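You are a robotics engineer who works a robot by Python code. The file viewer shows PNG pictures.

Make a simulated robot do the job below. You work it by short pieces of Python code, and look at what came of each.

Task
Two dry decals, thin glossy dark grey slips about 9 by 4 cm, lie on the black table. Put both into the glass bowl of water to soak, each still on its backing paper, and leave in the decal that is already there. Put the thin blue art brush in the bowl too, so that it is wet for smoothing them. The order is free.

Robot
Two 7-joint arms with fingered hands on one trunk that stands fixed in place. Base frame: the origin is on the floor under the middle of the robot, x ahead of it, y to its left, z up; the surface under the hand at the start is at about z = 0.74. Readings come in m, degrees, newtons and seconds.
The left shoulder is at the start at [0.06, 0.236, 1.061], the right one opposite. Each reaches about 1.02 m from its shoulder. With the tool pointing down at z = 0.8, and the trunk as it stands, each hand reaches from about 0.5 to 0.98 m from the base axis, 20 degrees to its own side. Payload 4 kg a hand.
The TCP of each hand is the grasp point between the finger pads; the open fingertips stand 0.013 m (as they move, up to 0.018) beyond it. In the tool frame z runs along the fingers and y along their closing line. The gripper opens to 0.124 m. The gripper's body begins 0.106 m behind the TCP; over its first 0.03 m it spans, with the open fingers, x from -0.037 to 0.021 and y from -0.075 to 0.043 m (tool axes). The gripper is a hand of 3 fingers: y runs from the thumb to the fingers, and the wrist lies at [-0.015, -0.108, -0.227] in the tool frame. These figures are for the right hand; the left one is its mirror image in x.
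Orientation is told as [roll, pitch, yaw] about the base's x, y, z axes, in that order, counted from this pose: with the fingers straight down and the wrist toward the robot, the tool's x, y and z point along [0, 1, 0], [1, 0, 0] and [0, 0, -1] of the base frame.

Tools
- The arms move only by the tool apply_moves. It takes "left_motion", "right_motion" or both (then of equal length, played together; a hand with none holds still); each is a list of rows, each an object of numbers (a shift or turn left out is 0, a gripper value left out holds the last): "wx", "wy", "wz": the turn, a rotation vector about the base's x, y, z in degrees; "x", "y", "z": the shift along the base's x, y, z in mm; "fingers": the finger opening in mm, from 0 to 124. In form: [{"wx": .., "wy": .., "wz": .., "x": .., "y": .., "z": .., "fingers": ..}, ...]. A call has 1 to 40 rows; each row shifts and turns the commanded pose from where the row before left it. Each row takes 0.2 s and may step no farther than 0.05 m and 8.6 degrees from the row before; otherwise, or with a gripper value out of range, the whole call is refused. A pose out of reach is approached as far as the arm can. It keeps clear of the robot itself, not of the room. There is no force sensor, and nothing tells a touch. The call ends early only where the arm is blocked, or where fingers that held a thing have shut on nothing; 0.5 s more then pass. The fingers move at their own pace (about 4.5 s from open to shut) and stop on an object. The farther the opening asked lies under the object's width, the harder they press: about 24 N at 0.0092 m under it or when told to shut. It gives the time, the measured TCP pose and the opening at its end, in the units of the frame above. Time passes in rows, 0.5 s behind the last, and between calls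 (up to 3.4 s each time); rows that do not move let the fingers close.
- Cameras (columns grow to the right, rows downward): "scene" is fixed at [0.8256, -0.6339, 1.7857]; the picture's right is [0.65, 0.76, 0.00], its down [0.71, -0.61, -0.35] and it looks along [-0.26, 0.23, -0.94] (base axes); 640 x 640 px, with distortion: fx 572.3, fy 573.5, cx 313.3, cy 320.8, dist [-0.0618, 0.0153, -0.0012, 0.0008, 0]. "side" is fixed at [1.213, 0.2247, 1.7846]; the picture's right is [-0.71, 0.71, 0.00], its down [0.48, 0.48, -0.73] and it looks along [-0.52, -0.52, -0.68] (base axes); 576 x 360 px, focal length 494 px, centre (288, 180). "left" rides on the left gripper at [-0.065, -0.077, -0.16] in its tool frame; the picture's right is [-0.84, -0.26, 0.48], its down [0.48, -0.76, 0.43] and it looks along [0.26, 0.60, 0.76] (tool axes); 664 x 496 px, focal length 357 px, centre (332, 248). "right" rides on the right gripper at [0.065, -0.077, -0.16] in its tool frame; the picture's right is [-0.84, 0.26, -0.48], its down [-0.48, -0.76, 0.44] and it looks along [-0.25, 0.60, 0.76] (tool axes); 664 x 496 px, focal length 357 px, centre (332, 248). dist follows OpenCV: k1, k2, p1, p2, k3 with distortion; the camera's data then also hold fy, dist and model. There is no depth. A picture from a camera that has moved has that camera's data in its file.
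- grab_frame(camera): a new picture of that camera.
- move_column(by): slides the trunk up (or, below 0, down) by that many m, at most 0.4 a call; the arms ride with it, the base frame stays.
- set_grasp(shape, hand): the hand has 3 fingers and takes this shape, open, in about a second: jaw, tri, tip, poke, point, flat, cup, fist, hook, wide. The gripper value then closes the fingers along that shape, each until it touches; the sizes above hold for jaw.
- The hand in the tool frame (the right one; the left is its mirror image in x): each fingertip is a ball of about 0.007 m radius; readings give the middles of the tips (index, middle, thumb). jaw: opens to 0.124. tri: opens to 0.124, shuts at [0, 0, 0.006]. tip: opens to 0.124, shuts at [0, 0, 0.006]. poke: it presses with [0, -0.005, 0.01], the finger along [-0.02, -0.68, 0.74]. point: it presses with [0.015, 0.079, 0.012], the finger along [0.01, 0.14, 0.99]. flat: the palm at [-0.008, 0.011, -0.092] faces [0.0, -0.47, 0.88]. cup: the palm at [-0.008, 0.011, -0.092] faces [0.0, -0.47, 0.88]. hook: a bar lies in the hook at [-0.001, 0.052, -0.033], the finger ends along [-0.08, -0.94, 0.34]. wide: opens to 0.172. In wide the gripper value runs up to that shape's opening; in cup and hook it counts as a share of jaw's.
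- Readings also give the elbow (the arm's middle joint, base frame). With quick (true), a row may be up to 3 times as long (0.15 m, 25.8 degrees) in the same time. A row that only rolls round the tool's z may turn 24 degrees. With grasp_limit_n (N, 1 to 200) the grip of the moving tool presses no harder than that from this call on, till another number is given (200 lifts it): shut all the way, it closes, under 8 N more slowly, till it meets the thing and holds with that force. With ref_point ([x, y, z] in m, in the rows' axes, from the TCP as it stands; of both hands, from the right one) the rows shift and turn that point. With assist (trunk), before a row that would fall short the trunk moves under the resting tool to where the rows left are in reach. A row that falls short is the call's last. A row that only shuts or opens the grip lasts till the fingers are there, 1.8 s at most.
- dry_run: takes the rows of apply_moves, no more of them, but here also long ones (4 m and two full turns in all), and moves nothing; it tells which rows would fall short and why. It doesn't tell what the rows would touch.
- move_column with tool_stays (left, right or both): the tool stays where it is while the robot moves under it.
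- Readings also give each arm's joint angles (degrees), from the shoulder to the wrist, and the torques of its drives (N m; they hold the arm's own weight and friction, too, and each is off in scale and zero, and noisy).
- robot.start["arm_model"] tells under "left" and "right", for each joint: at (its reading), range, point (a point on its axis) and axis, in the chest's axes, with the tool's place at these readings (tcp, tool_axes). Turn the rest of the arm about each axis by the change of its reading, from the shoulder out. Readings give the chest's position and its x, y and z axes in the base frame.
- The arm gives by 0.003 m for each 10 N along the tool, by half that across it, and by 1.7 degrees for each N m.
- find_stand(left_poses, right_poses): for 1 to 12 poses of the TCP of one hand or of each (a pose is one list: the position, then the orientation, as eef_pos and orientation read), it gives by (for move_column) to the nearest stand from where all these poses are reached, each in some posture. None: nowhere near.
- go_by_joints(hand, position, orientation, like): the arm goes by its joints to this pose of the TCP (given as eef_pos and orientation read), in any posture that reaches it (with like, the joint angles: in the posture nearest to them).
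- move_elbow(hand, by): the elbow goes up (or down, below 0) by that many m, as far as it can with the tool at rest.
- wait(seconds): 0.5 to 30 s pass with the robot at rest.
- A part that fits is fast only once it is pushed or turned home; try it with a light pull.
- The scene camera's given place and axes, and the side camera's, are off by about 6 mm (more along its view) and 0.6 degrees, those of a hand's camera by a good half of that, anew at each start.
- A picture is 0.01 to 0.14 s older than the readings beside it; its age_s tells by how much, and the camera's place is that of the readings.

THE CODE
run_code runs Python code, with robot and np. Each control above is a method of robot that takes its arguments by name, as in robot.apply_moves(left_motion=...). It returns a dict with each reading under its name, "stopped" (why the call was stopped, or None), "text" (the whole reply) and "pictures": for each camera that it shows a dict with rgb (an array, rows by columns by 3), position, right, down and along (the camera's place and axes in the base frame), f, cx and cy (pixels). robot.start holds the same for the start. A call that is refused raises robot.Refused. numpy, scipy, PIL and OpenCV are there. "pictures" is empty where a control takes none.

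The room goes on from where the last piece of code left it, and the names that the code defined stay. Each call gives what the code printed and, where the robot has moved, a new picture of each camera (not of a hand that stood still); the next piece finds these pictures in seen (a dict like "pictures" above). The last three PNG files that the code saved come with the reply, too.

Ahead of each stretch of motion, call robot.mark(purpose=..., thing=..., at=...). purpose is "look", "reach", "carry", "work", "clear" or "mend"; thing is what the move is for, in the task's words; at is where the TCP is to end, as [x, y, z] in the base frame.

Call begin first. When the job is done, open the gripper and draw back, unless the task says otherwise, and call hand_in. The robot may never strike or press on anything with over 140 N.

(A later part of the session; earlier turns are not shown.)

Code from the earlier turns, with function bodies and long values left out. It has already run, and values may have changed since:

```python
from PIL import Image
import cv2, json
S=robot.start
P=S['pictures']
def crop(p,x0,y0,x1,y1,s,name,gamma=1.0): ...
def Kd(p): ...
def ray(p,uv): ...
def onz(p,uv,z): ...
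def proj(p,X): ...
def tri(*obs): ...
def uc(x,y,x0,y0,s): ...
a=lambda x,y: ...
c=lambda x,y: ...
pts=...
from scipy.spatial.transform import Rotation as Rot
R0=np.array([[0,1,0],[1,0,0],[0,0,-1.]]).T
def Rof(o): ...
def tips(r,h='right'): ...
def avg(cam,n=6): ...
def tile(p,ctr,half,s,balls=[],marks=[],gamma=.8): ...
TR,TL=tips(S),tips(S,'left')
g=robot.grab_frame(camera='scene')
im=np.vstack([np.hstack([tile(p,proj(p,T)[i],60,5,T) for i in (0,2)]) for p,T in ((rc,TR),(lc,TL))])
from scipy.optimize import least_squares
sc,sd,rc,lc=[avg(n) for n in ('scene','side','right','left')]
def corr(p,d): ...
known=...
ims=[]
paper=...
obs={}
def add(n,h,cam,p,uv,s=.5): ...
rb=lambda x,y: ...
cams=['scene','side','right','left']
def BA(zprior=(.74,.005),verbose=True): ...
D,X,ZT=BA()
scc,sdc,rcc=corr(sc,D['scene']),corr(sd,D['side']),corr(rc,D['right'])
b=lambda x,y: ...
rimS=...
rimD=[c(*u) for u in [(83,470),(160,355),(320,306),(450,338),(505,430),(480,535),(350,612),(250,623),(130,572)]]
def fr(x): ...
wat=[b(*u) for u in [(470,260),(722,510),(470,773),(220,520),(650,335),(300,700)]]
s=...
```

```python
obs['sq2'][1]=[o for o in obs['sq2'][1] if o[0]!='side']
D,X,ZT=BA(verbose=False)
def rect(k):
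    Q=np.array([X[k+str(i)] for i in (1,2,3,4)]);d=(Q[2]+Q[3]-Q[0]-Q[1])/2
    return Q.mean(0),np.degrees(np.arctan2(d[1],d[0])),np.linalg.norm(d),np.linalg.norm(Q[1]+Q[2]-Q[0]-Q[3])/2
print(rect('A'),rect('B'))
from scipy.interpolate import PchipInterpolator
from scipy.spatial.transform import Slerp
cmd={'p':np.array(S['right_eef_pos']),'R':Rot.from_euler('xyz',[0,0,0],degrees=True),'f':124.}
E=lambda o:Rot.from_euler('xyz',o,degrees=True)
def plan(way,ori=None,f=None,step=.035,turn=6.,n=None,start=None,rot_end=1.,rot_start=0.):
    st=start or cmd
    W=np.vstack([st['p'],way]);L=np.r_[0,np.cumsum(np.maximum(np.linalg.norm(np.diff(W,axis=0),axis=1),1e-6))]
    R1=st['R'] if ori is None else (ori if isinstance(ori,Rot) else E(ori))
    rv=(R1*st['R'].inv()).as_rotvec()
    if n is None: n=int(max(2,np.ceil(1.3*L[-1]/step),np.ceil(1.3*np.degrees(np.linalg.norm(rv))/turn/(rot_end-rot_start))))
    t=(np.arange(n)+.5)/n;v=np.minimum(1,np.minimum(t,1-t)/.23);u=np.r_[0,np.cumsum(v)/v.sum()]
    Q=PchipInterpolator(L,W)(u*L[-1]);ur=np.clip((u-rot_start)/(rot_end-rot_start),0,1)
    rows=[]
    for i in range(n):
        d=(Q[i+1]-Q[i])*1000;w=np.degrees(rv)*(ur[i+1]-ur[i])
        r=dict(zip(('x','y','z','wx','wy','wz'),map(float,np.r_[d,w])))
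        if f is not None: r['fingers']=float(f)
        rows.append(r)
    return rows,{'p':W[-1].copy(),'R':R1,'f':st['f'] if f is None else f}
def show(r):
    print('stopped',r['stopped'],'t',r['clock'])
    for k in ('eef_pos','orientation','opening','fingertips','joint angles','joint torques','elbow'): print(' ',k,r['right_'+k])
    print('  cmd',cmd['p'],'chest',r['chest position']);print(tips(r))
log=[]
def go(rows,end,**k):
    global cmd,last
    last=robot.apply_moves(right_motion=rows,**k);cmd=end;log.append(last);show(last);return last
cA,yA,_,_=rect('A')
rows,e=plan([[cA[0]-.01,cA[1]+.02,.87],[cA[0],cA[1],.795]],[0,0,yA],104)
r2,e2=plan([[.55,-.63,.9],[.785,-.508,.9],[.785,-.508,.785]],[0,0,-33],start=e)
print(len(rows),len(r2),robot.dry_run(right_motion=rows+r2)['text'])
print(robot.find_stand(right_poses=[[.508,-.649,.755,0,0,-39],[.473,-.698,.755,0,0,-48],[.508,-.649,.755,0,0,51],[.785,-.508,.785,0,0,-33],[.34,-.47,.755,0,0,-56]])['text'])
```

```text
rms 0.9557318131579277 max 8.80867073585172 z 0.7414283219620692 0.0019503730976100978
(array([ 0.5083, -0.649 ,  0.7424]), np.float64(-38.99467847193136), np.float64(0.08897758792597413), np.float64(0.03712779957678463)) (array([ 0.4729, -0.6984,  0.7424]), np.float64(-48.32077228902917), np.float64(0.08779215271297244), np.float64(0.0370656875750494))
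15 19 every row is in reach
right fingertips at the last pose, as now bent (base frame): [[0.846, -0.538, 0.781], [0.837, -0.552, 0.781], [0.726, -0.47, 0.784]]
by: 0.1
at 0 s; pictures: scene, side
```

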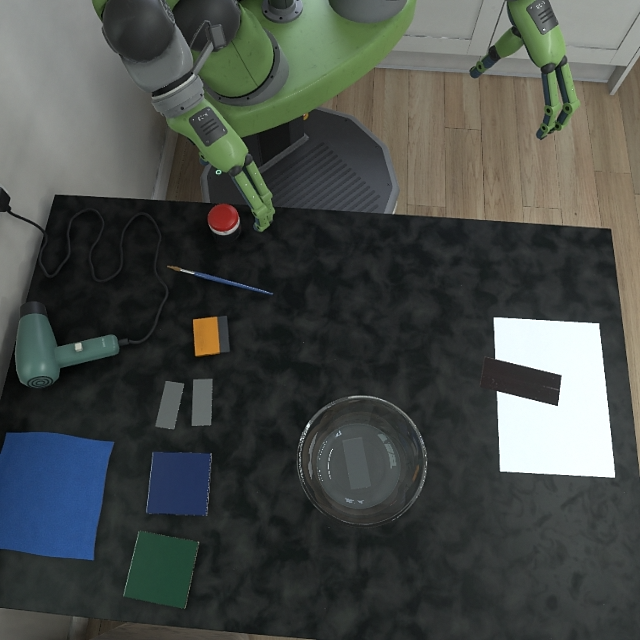

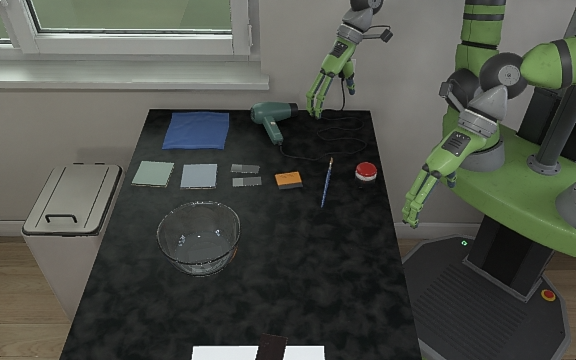

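```python
for ps in [[.508,-.649,.755,0,0,-39],[.473,-.698,.755,0,0,-48],[.508,-.649,.755,0,0,51],[.508,-.649,.755,0,0,-129],[.785,-.508,.785,0,0,-33],[.34,-.47,.755,0,0,-56],[.36,-.455,.755,0,0,-56]]:
    r,_=plan([ps[:3]],ps[3:])
    print(ps,robot.find_stand(right_poses=[ps])['text'],robot.dry_run(right_motion=r)['text'][:300])
def resid(th=2):
    for cam,p,Y,uv,s in known:
        e=proj(corr(p,D[cam]),Y)[0]-uv
        if abs(e).max()/s>th: print('known',cam,Y,e)
    for n,(h,l) in obs.items():
        for cam,p,uv,s in l:
            e=proj(corr(p,D[cam]),X[n])[0]-uv
            if abs(e).max()/s>th: print(n,cam,e)
resid(1.5)
```

```text
[0.508, -0.649, 0.755, 0, 0, -39] by: 0.0 every row is in reach
right fingertips at the last pose, as now bent (base frame): [[0.565, -0.685, 0.751], [0.554, -0.698, 0.751], [0.452, -0.605, 0.754]]
[0.473, -0.698, 0.755, 0, 0, -48] by: 0.0 every row is in reach
right fingertips at the last pose, as now bent (base frame): [[0.523, -0.743, 0.751], [0.511, -0.754, 0.751], [0.425, -0.646, 0.754]]
[0.508, -0.649, 0.755, 0, 0, 51] by: 0.0 every row is in reach
right fingertips at the last pose, as now bent (base frame): [[0.543, -0.589, 0.751], [0.556, -0.6, 0.751], [0.463, -0.702, 0.754]]
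[0.508, -0.649, 0.755, 0, 0, -129] by: 0.0 every row is in reach
right fingertips at the last pose, as now bent (base frame): [[0.468, -0.707, 0.751], [0.455, -0.696, 0.751], [0.549, -0.595, 0.754]]
[0.785, -0.508, 0.785, 0, 0, -33] by: 0.0 every row is in reach
right fingertips at the last pose, as now bent (base frame): [[0.846, -0.537, 0.781], [0.837, -0.552, 0.781], [0.726, -0.469, 0.784]]
[0.34, -0.47, 0.755, 0, 0, -56] by: 0.1 right hand would fall short: row 6, 7, 8, 9, 10, 11, 12 (row 6: joint 4 at its end (1 is at the shoulder); short by 0.009 m and 1.0 degrees; the last pose is in reach with the trunk moved by 0.1 m; with assist the robot looks for a place from which the rows are in reach)
right fingertips at the last
[0.36, -0.455, 0.755, 0, 0, -56] by: 0.1 right hand would fall short: row 7, 8, 9, 10, 11, 12 (row 7: joint 4 at its end (1 is at the shoulder); short by 0.034 m and 6.0 degrees; the last pose is in reach with the trunk moved by 0.1 m; with assist the robot looks for a place from which the rows are in reach)
right fingertips at the last po
known side [ 0.6303 -0.0469  1.1251] [-7.0469 -3.8988]
p3 scene [ 0.6786 -0.0434]
p3 right [0.0779 0.639 ]
at 0 s; pictures: scene, side
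```

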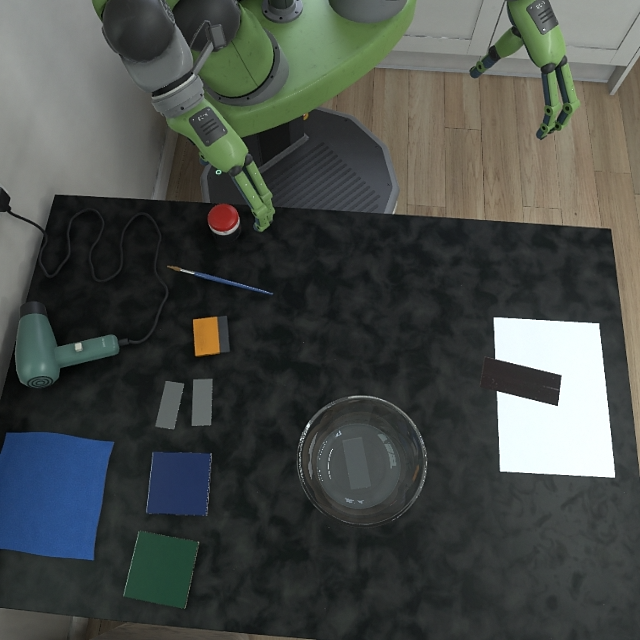

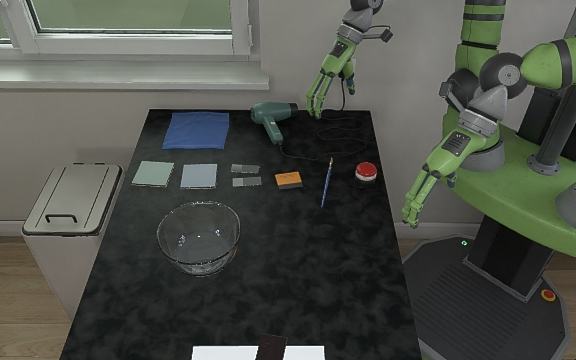

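```python
k=list(known[7]);k[2]=TL[1];known[7]=tuple(k)
D,X,ZT=BA(verbose=False)
cA,yA,_,_=rect('A');print(cA,yA)
robot.mark(purpose='reach',thing='first dry decal',at=[float(cA[0]),float(cA[1]),.757])
r=go(*plan([[cA[0]-.01,cA[1]+.02,.87],[cA[0],cA[1],.79]],[0,0,yA],104))
h1=avg('right');s1=avg('scene');d1=avg('side');r1=r
crop(h1,100,150,460,496,3,'a.png',.8)
```

```text
rms 0.44831876276230304 max 1.6197198846751604 z 0.7396982911601582 0.001855335453487682
[ 0.5086 -0.6498  0.7407] -38.99099584580568
stopped None t 4.3
  eef_pos [0.5083, -0.6484, 0.7917]
  orientation [0.0, 0.2, -39.0]
  opening 0.1036
  fingertips [[0.008, 0.0592, 0.0049], [-0.0089, 0.0587, 0.0046], [0.0002, -0.0599, 0.0044]]
  joint angles [37.4, 27.9, -9.0, 110.5, 22.0, -9.8, -33.3]
  joint torques [-5.42, -21.44, 1.26, -5.11, 0.11, -0.5, -0.03]
  elbow [0.2332, -0.4805, 1.3265]
  cmd [ 0.5086 -0.6498  0.79  ] chest [0.0023, -0.0011, 1.0588]
[[ 0.5593 -0.6794  0.7866]
 [ 0.5483 -0.6922  0.7869]
 [ 0.4619 -0.6105  0.7875]]
at 4 s; pictures: scene, right, side, a.png
```

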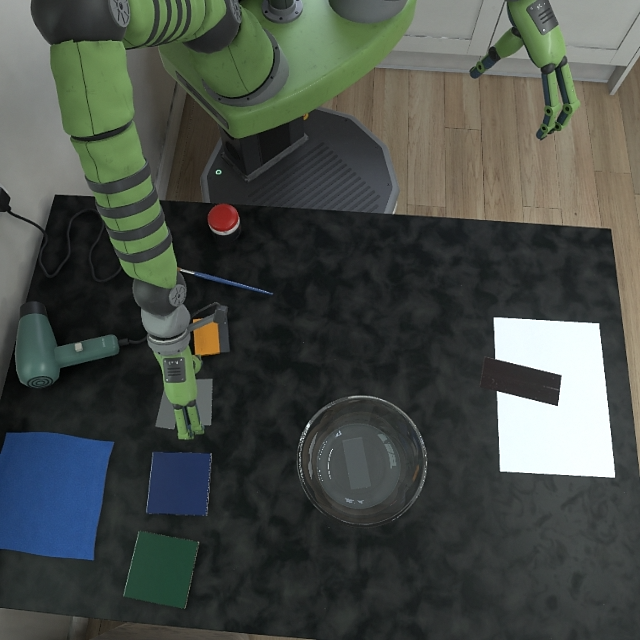

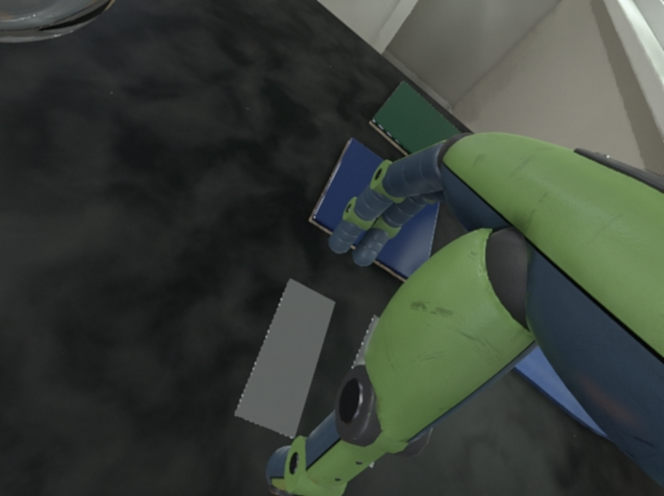

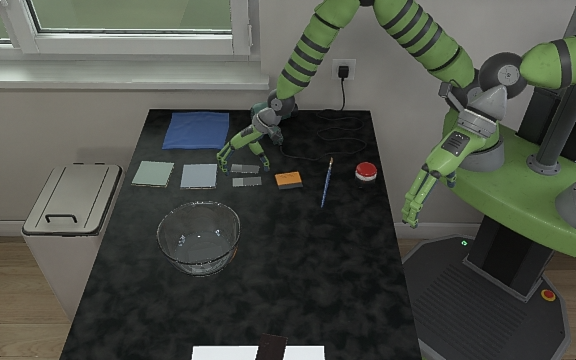

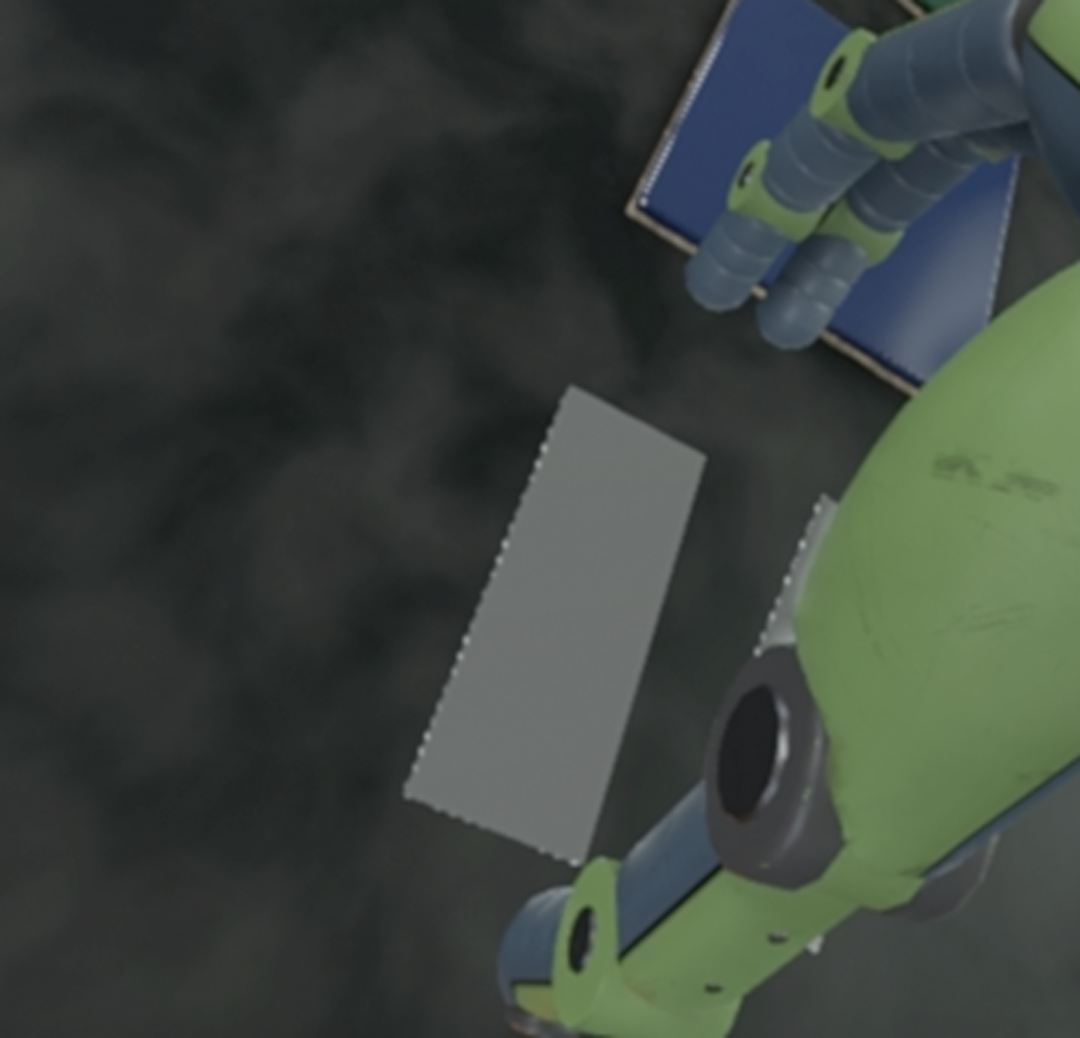

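```python
e_=lambda x,y:uc(x,y,100,150,3)
for n,u in {'A3':(570,384),'A4':(708,457),'A1':(582,866),'A2':(403,795),'B3':(823,493)}.items():
    add(n,.001,'right',h1,e_(*u),.6)
T=tips(r1)
known+= [('right',h1,T[0],e_(718,279),1.),('right',h1,T[1],e_(789,318),1.)]
D,X,ZT=BA();resid()
print(rect('A'),rect('B'))
hc=corr(h1,D['right']);dc=corr(d1,D['side'])
im=np.vstack([np.hstack([tile(hc,proj(hc,T)[i],40,7,T) for i in (0,2)]),np.hstack([tile(hc,(255,410),40,7),tile(dc,proj(dc,T).mean(0)+[8,0],40,7,T)])])
Image.fromarray(im).save('a.png')
```

```text
rms 0.48516933251083977 max 1.6601234522974246 z 0.7403053878365368 0.0015167737752349825
{'scene': array([-0.0017, -0.0025, -0.0084,  0.0008, -0.0072, -0.0005]), 'side': array([ 0.004 ,  0.0012, -0.0056,  0.002 ,  0.0022, -0.0065]), 'right': array([-0.001 , -0.0012,  0.0046, -0.001 , -0.0066, -0.0004]), 'left': array([-0.0018,  0.0025, -0.0002,  0.0024,  0.0002, -0.0028])}
A1 [ 0.4647 -0.6368  0.7413] [0.0006 0.001  0.0016]
A2 [ 0.4875 -0.6084  0.7413] [0.0006 0.0008 0.0016]
A3 [ 0.5568 -0.6642  0.7413] [0.0006 0.001  0.0016]
A4 [ 0.5336 -0.693   0.7414] [0.0006 0.0012 0.0016]
B1 [ 0.4318 -0.68    0.7413] [0.0012 0.0014 0.0016]
B2 [ 0.4596 -0.6551  0.7413] [0.0011 0.0013 0.0016]
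B3 [ 0.5185 -0.7213  0.7415] [0.0006 0.0013 0.0016]
B4 [ 0.4904 -0.7454  0.7413] [0.0011 0.0015 0.0016]
tip [ 0.2412 -0.5384  0.7488] [0.0026 0.0013 0.0041]
end [ 0.428  -0.411   0.7422] [0.0009 0.0009 0.0021]
sq [ 0.4051 -0.5102  0.7435] [0.0009 0.001  0.0022]
sq2 [ 0.4674 -0.551   0.7445] [0.0009 0.001  0.0022]
sq3 [ 0.3936 -0.5261  0.7446] [0.001  0.001  0.0024]
sq4 [ 0.4581 -0.5671  0.746 ] [0.0009 0.001  0.0022]
p1 [ 0.7477 -0.1124  0.7409] [0.0011 0.0008 0.0015]
p2 [0.8961 0.0394 0.7414] [0.0016 0.0012 0.0016]
p3 [ 1.1102 -0.1698  0.7418] [0.002  0.0011 0.0016]
p4 [ 0.9623 -0.322   0.7411] [0.0014 0.0009 0.0016]
(array([ 0.5106, -0.6506,  0.7413]), np.float64(-39.01475130813395), np.float64(0.08891927180850207), np.float64(0.03670429501078582)) (array([ 0.4751, -0.7004,  0.7413]), np.float64(-48.24446252022827), np.float64(0.08826642062319422), np.float64(0.03715399221605956))
at 4 s; pictures: a.png
```

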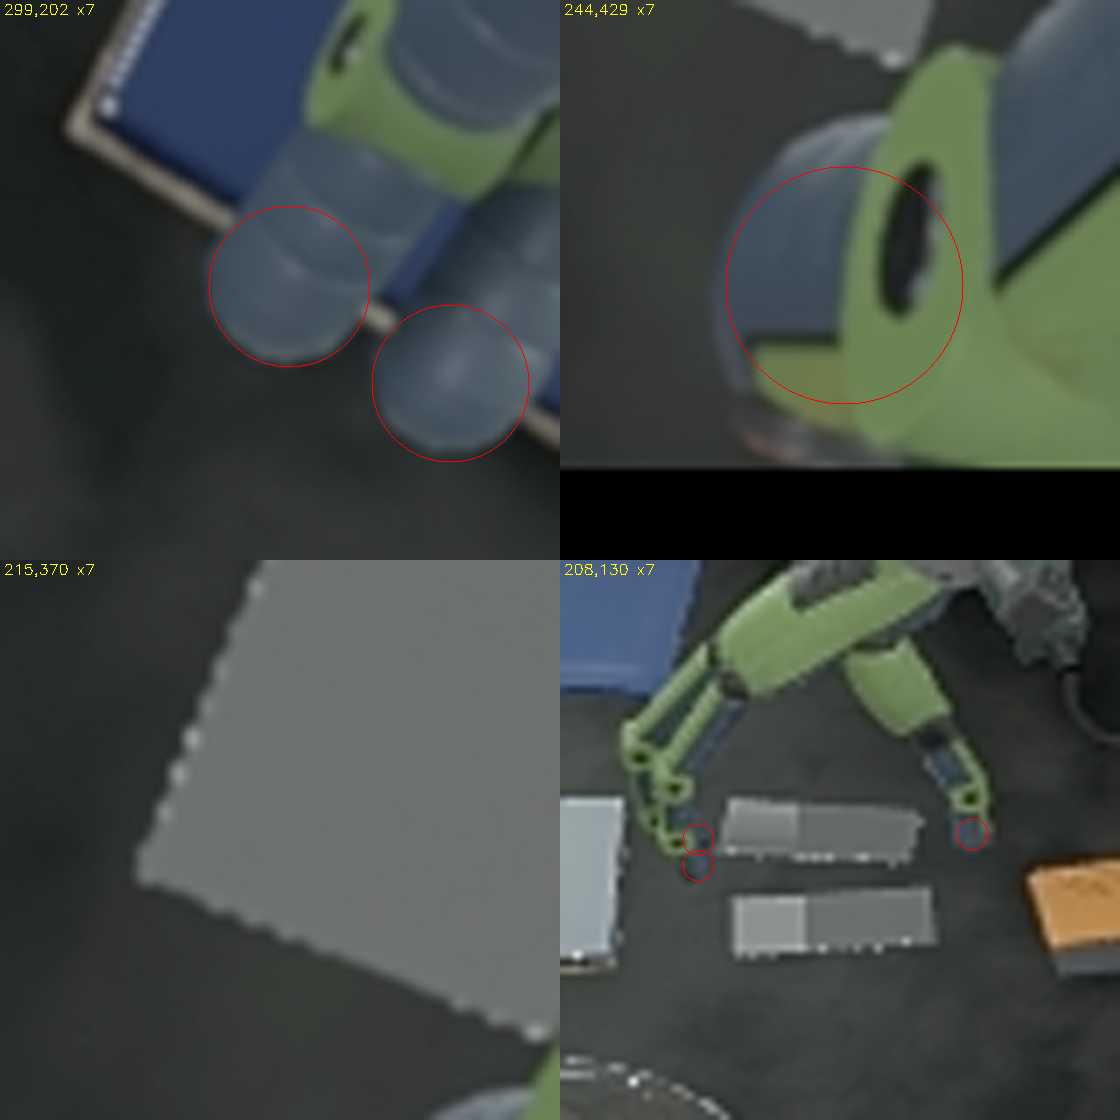

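```python
cA,yA,_,_=rect('A')
cmd['p']=np.array(r1['right_eef_pos'])
r=go(*plan([[cA[0]+.0003,cA[1]-.0002,.7522]],[0,0,yA],94,n=6))
h2=avg('right');r2=r
crop(h2,180,180,440,496,3,'a.png',.8)
```

```text
stopped None t 6.2
  eef_pos [0.5105, -0.6518, 0.753]
  orientation [0.0, -0.1, -38.9]
  opening 0.0935
  fingertips [[0.008, 0.0536, 0.0046], [-0.0087, 0.0547, 0.0044], [0.0007, -0.0573, 0.0058]]
  joint angles [42.0, 32.6, -4.6, 109.0, 18.5, -13.6, -31.3]
  joint torques [-3.93, -19.6, 1.58, -3.79, -0.07, -0.42, 0.03]
  elbow [0.2404, -0.5005, 1.2992]
  cmd [ 0.5109 -0.6508  0.7522] chest [0.0021, -0.0008, 1.0589]
[[ 0.5572 -0.6792  0.7485]
 [ 0.5476 -0.6929  0.7487]
 [ 0.4664 -0.6153  0.7471]]
at 6 s; pictures: scene, right, side, a.png
```

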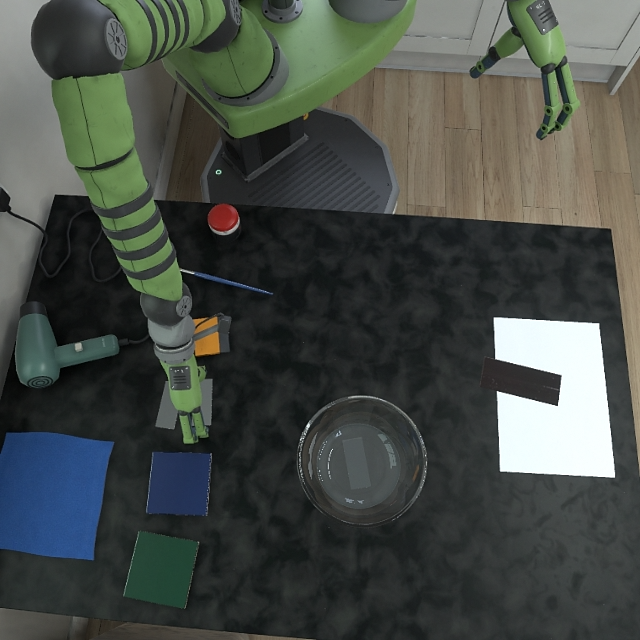

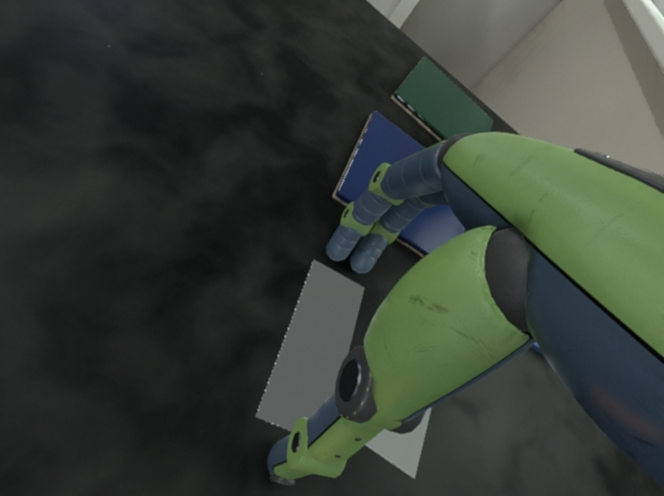

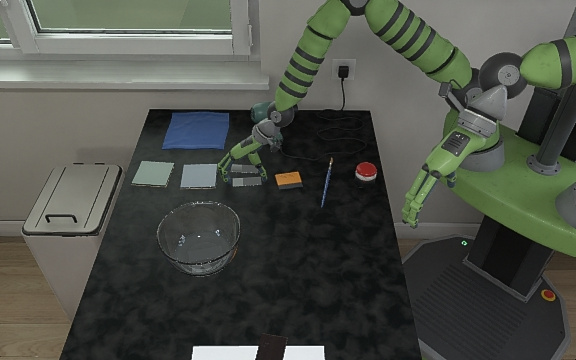

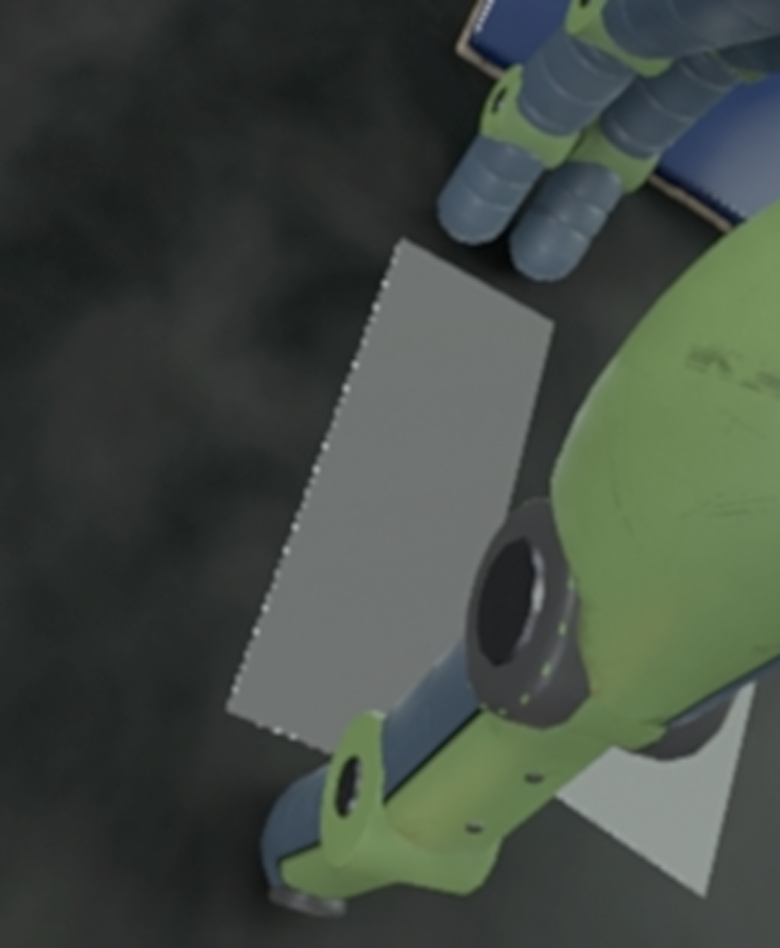

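```python
e_=lambda x,y:uc(x,y,180,180,3)
for n,u in {'A3':(401,238),'A4':(555,322),'A2':(226,711),'B1':(706,898)}.items():
    add(n,.001,'right',h2,e_(*u),.6)
T=tips(r2)
known+= [('right',h2,T[0],e_(471,212),1.),('right',h2,T[1],e_(543,250),1.)]
D,X,ZT=BA(verbose=False);resid()
print(rect('A'),rect('B'))
d2=avg('side');hc=corr(h2,D['right']);dc=corr(d2,D['side'])
im=np.vstack([np.hstack([tile(hc,proj(hc,T)[i],40,7,T) for i in (0,2)]),np.hstack([tile(sd,(420,205),28,10),tile(dc,proj(dc,T).mean(0)+[8,0],28,10,T)])])
Image.fromarray(im).save('a.png')
im=np.hstack([tile(s1,(545,125),20,14),tile(s1,(480,68),20,14)]);Image.fromarray(im).save('b.png')
```

```text
rms 0.5834118016532374 max 2.2053711472686928 z 0.7399114677989631 0.0012710225259474678
known right [ 0.5572 -0.6792  0.7485] [ 2.2054 -0.5428]
(array([ 0.5105, -0.6514,  0.7409]), np.float64(-38.96757355240601), np.float64(0.08921541661634459), np.float64(0.03674879977056092)) (array([ 0.4747, -0.7012,  0.7409]), np.float64(-48.18341107305493), np.float64(0.08890153820552502), np.float64(0.0372997479743091))
at 6 s; pictures: a.png, b.png
```

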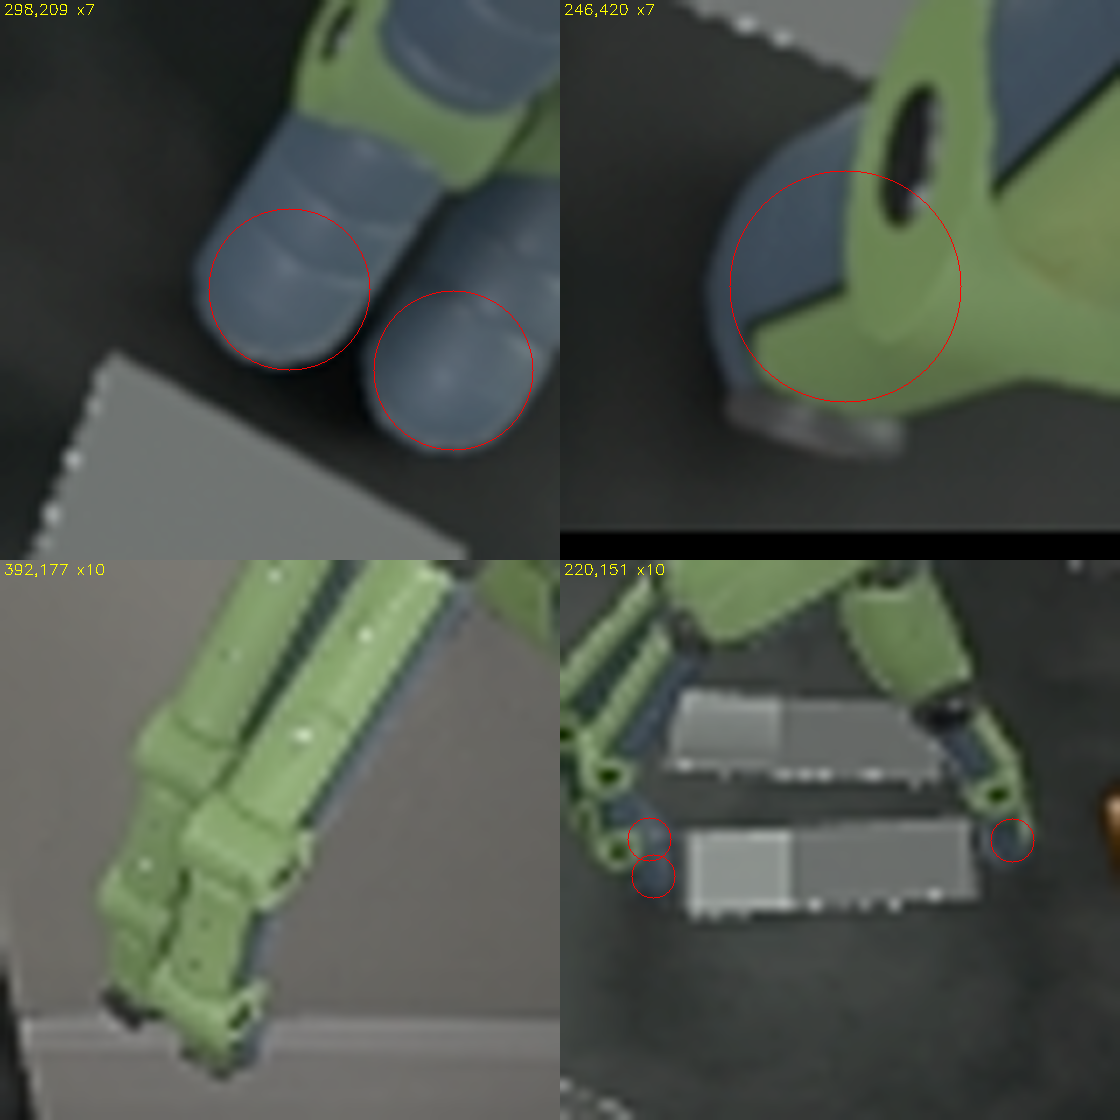

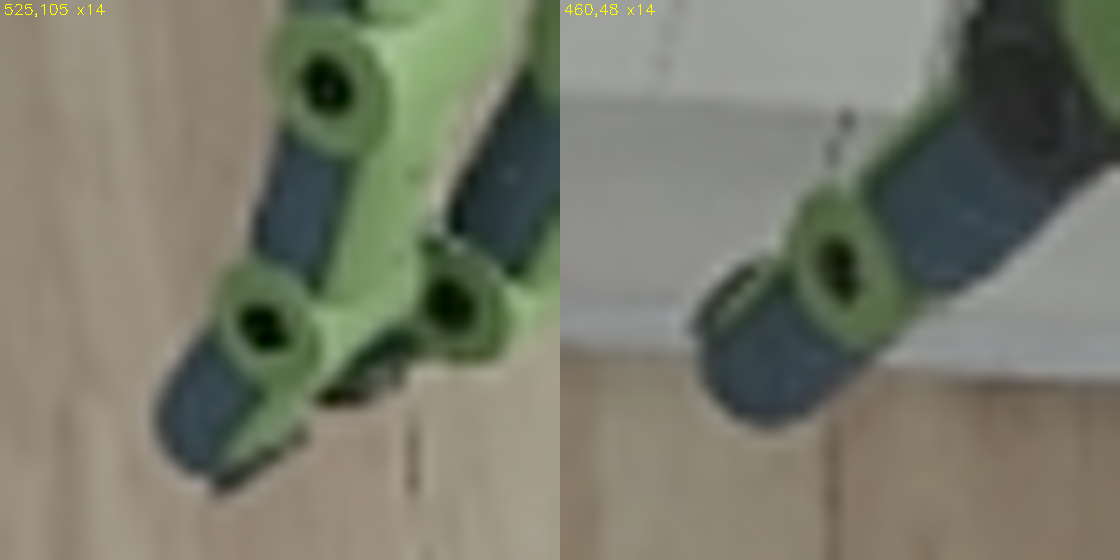

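```python
rows,e=plan([cmd['p']+[0,0,-.0004]],[0,2,yA],None,n=3)
for r_,f in zip(rows,(90,86,82)): r_['fingers']=f
rows+=[{'fingers':78},{'fingers':74},{},{}];e['f']=74
r=go(rows,e)
h3=avg('right');r3=r
crop(h3,180,180,440,496,3,'a.png',.8)
```

```text
stopped None t 8.7
  eef_pos [0.5094, -0.6514, 0.7547]
  orientation [0.3, 1.4, -39.0]
  opening 0.0734
  fingertips [[0.0082, 0.0442, 0.0053], [-0.0088, 0.0455, 0.0057], [0.0001, -0.0441, 0.0047]]
  joint angles [40.2, 32.8, -6.8, 107.8, 20.1, -10.9, -31.9]
  joint torques [-4.03, -18.47, 1.31, -3.91, -0.01, -0.3, 0.0]
  elbow [0.2476, -0.4969, 1.2993]
  cmd [ 0.5109 -0.6508  0.7518] chest [0.0019, -0.0006, 1.0589]
[[ 0.5488 -0.6727  0.7484]
 [ 0.5391 -0.6868  0.7478]
 [ 0.4751 -0.6235  0.7511]]
at 9 s; pictures: scene, right, side, a.png
```

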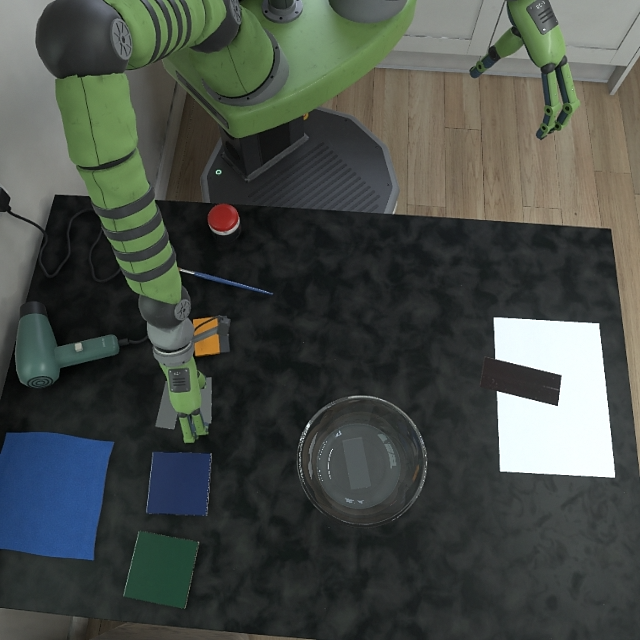

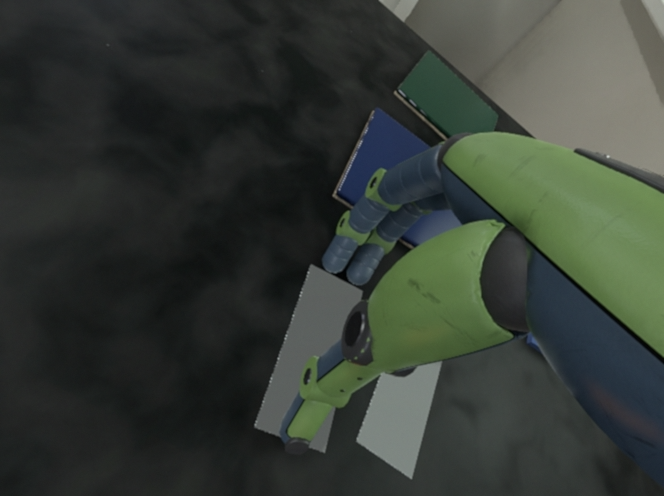

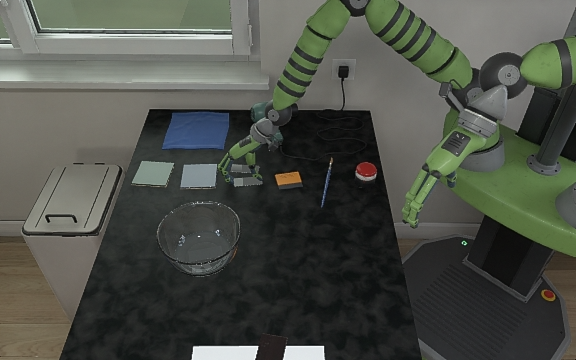

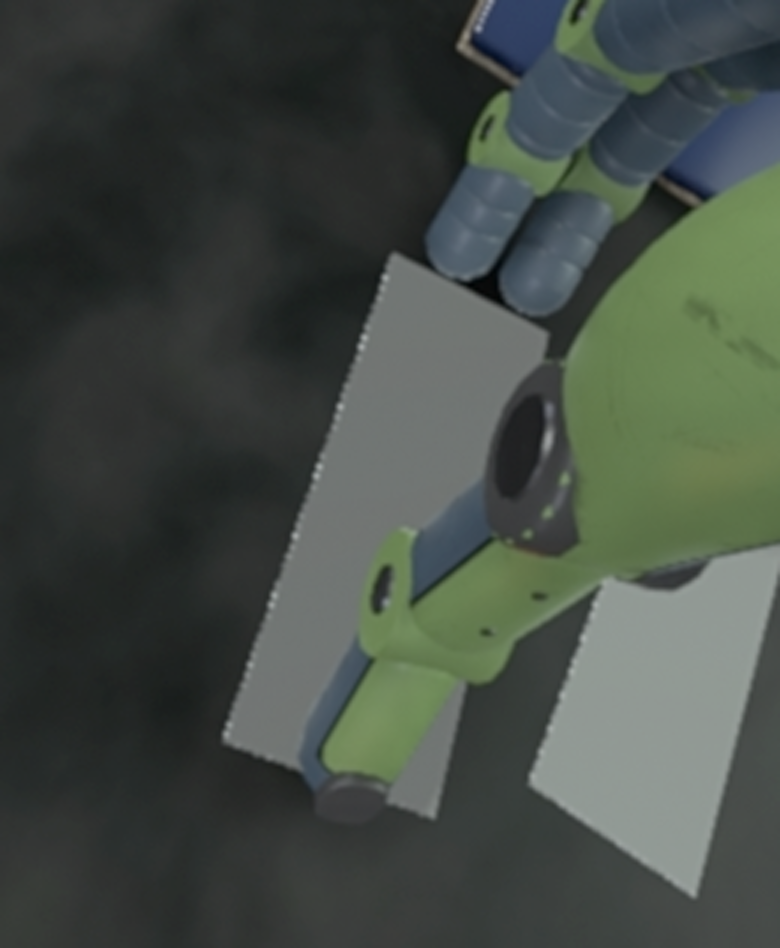

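```python
def look(r,name='a.png'):
    h=avg('right',4);d=avg('side',4);T=tips(r)
    hc=corr(h,D['right']);dc=corr(d,D['side']);s_=corr(avg('scene',3),D['scene'])
    im=np.vstack([np.hstack([tile(hc,proj(hc,T)[i],40,7,T) for i in (0,2)]),np.hstack([tile(s_,proj(s_,T).mean(0),40,7,T),tile(dc,proj(dc,T[[0,2]]).mean(0),28,10,T)])])
    Image.fromarray(im).save(name);return hc,dc,s_
hc,dc,s_=look(r3)
uA=np.array([np.cos(np.radians(yA)),np.sin(np.radians(yA)),0]);vA=np.cross([0,0,1],uA)
loc=lambda Y:np.array([(Y-cA)@uA,(Y-cA)@vA,Y[2]-.74])*1000
for u in [(391,251),(550,333),(437,821),(222,742)]: print(loc(onz(hc,e_(*u),.7409)))
print([loc(t) for t in tips(r3)])
print(loc(onz(hc,e_(697,899),.7409)),loc(X['B1']))
```

```text
[41.2436 17.5895  0.9   ]
[ 42.3992 -19.8395   0.9   ]
[-46.9704 -22.6317   0.9   ]
[-47.8563  14.5709   0.9   ]
[array([43.6063,  6.83  ,  8.3647]), array([ 44.8983, -10.1673,   7.8441]), array([-44.6517,  -1.2958,  11.0794])]
[-43.2772 -73.7679   0.9   ] [-43.2545 -73.2668   0.7832]
at 9 s; pictures: a.png
```

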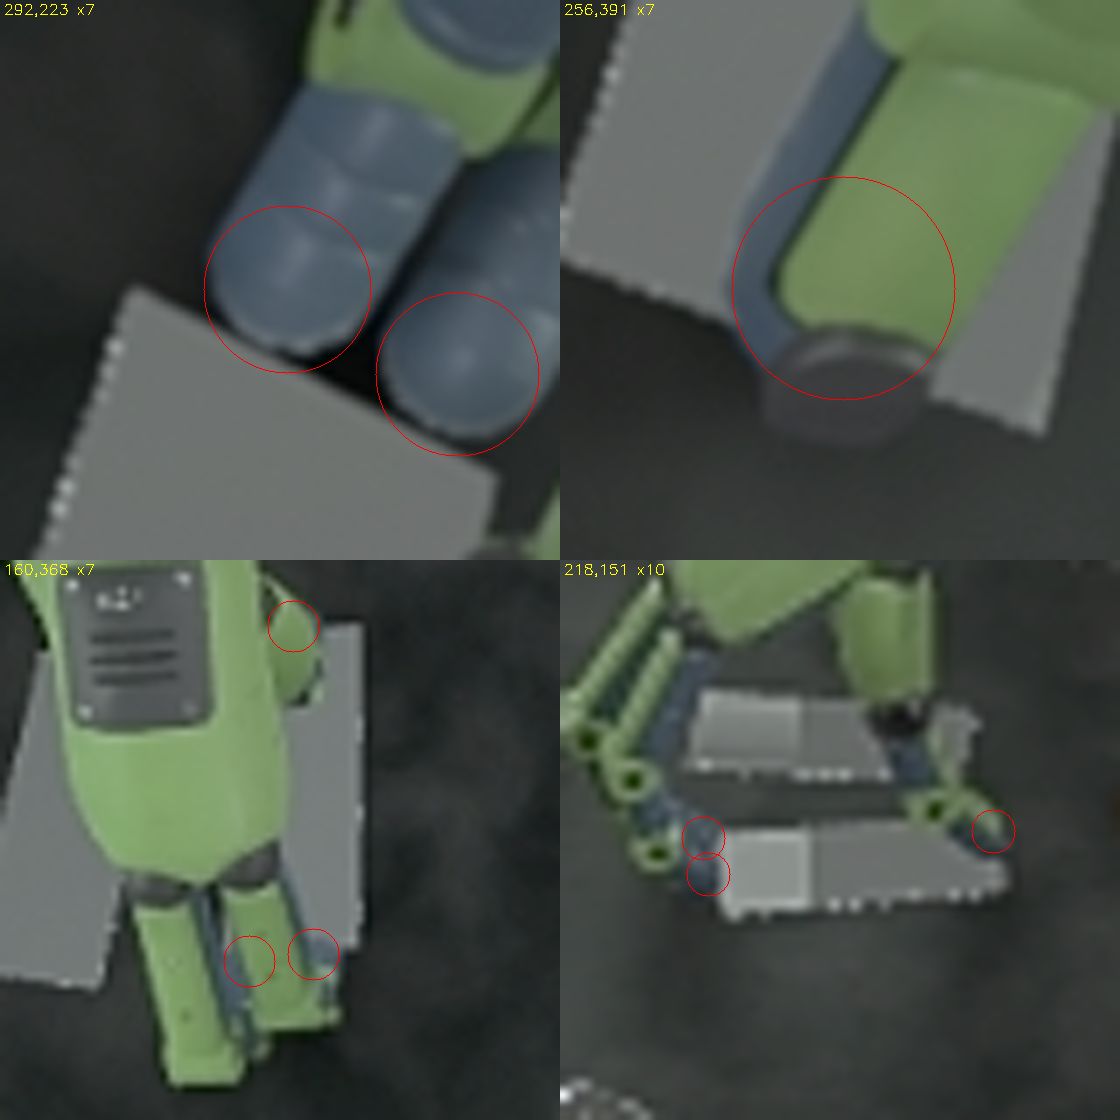

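```python
rows,e=plan([cmd['p']],[0,-.4,yA],None,n=2)
rows+=[{'fingers':70},{'fingers':66},{'fingers':62}];e['f']=62
r=go(rows,e);r4=r
hc,dc,s_=look(r4)
crop(hc,180,180,440,496,3,'b.png',.8)
print([loc(t) for t in tips(r4)])
```

```text
stopped None t 10.7
  eef_pos [0.5093, -0.6519, 0.7547]
  orientation [0.0, -0.2, -39.0]
  opening 0.0613
  fingertips [[0.008, 0.0376, 0.0048], [-0.0091, 0.0383, 0.0046], [0.0001, -0.0391, 0.0057]]
  joint angles [42.2, 32.5, -4.5, 109.0, 18.5, -13.5, -31.3]
  joint torques [-3.7, -18.48, 1.37, -2.03, -0.01, 0.1, 0.02]
  elbow [0.2431, -0.5009, 1.3006]
  cmd [ 0.5109 -0.6508  0.7518] chest [0.0023, -0.0009, 1.0588]
[[ 0.5436 -0.6694  0.75  ]
 [ 0.5334 -0.6831  0.7502]
 [ 0.479  -0.6272  0.7489]]
[array([37.4015,  6.1493, 10.0313]), array([ 38.1052, -10.9506,  10.2337]), array([-39.2928,  -1.7705,   8.8636])]
at 11 s; pictures: scene, right, side, a.png, b.png
```

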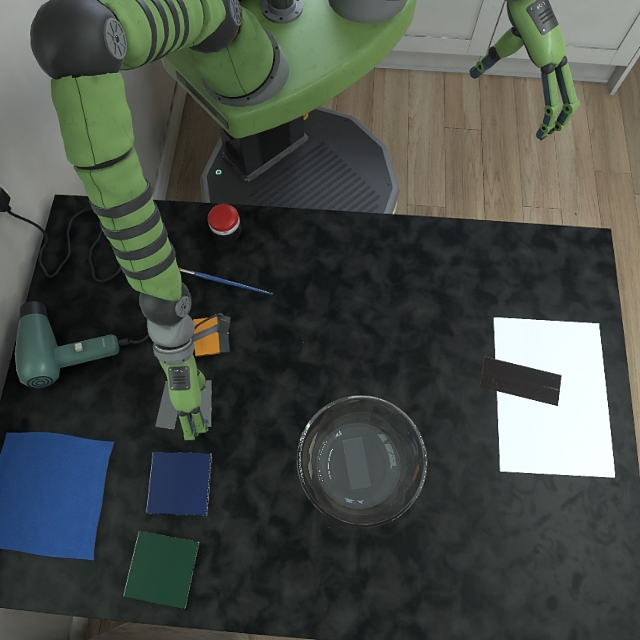

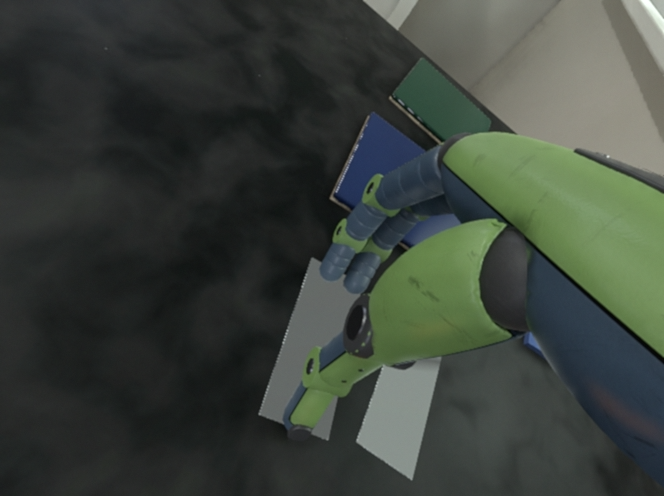

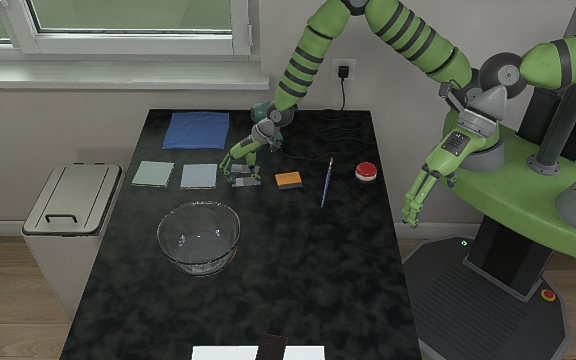

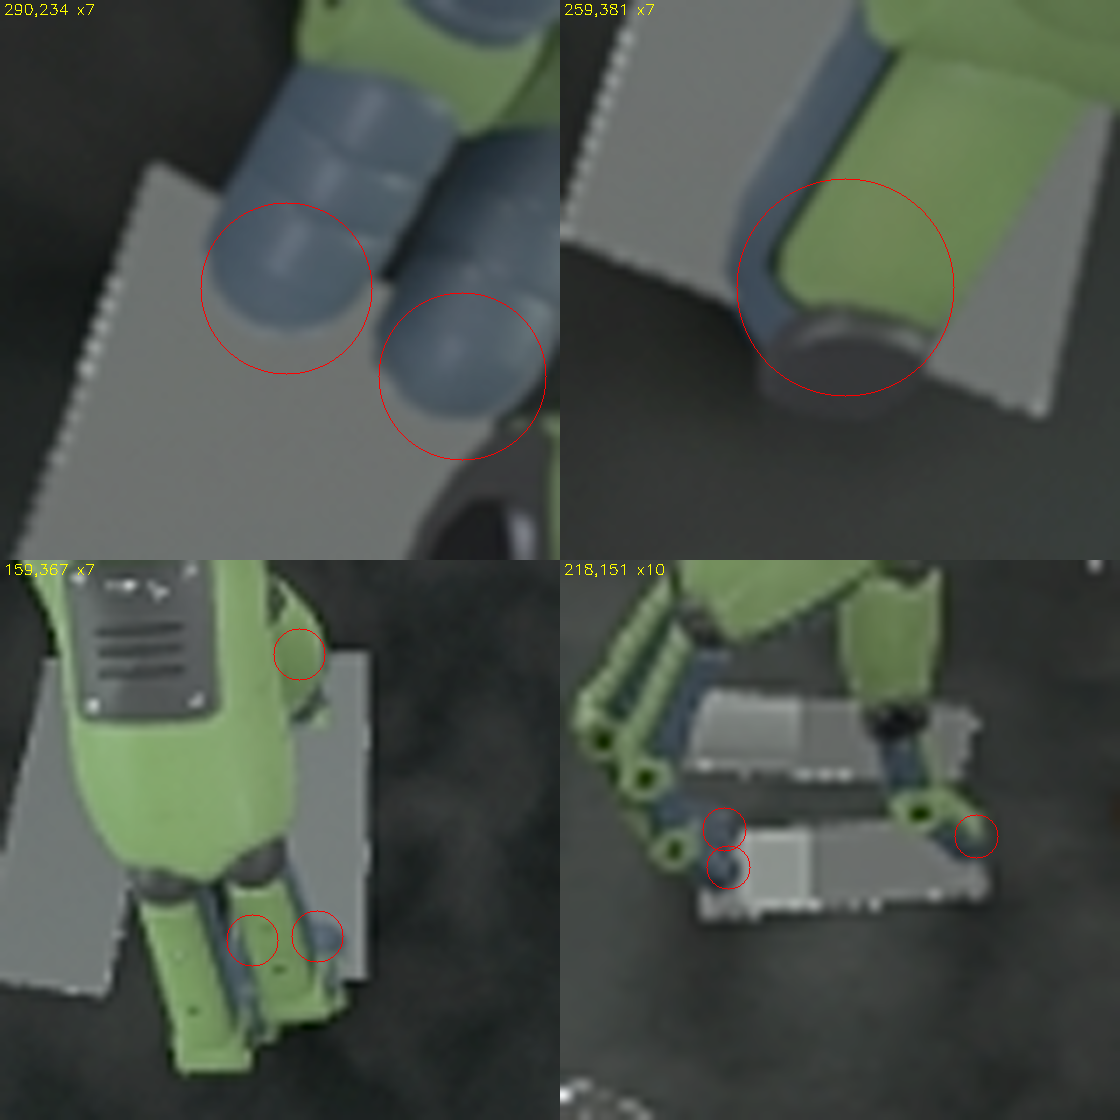

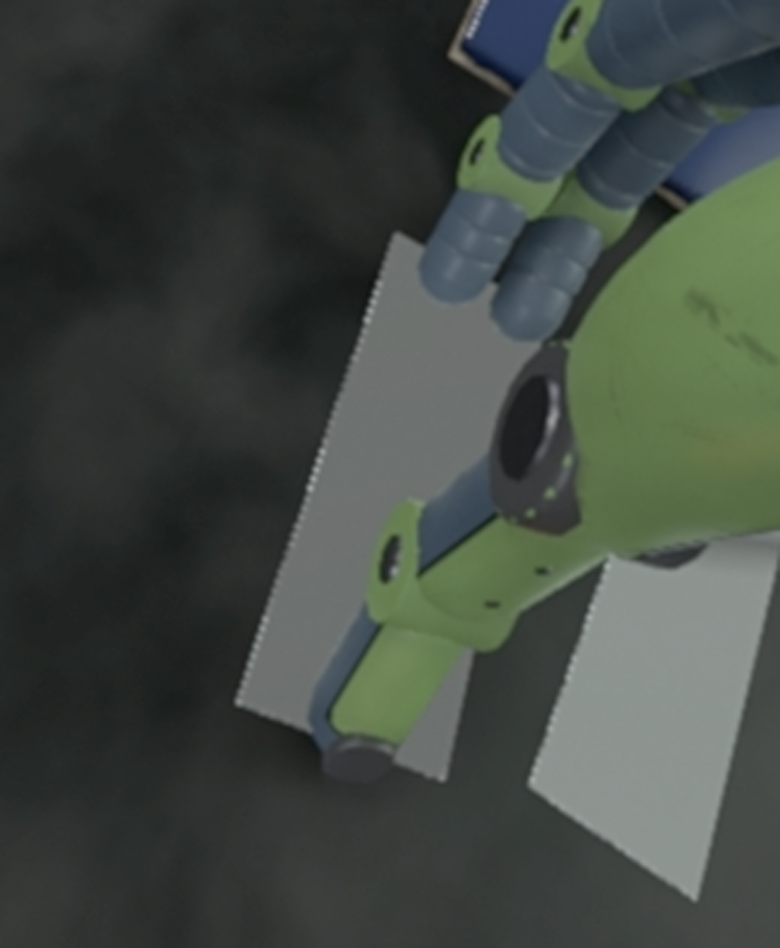

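```python
h4=avg('right',10)
im=np.vstack([np.hstack([tile(h4,(365,435),16,18,gamma=.6),tile(h4,(408,468),16,18,gamma=.6)]),np.hstack([tile(h4,(312,268),16,18,gamma=.6),tile(h1,(372,325),16,18,gamma=.6)])])
Image.fromarray(im).save('a.png')
from scipy.ndimage import map_coordinates
def prof(p,A,B):
    A=np.array(A,float);B=np.array(B,float);n=np.array([-(B-A)[1],(B-A)[0]]);n/=np.linalg.norm(n)
    g=p['rgb'].mean(2);t=np.linspace(0,1,80)[:,None]
    return np.array([map_coordinates(g,(A+(B-A)*t+n*s)[:,::-1].T,order=1).mean() for s in np.arange(-5,5.1,.5)]).round()
print(prof(h4,e_(592,600),e_(531,775)))
print(prof(h4,e_(540,795),e_(685,892)))
print(prof(h4,e_(700,885),e_(760,620)))
print(prof(h4,e_(388,250),e_(240,690)))
```

```text
[131. 131. 131. 131. 132. 133. 135. 134. 128. 113.  91.  69.  52.  43.
  41.  42.  42.  43.  43.  43.  43.]
[132. 132. 132. 132. 132. 133. 134. 134. 132. 123. 106.  85.  65.  52.
  47.  46.  47.  47.  47.  47.  47.]
[131. 131. 131. 131. 132. 132. 132. 133. 131. 126. 115.  99.  81.  67.
  58.  55.  54.  55.  55.  55.  55.]
[ 96.  96.  96.  96.  96.  97. 100. 103. 104.  97.  82.  63.  44.  31.
  26.  26.  26.  26.  26.  26.  26.]
at 11 s; pictures: a.png
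```

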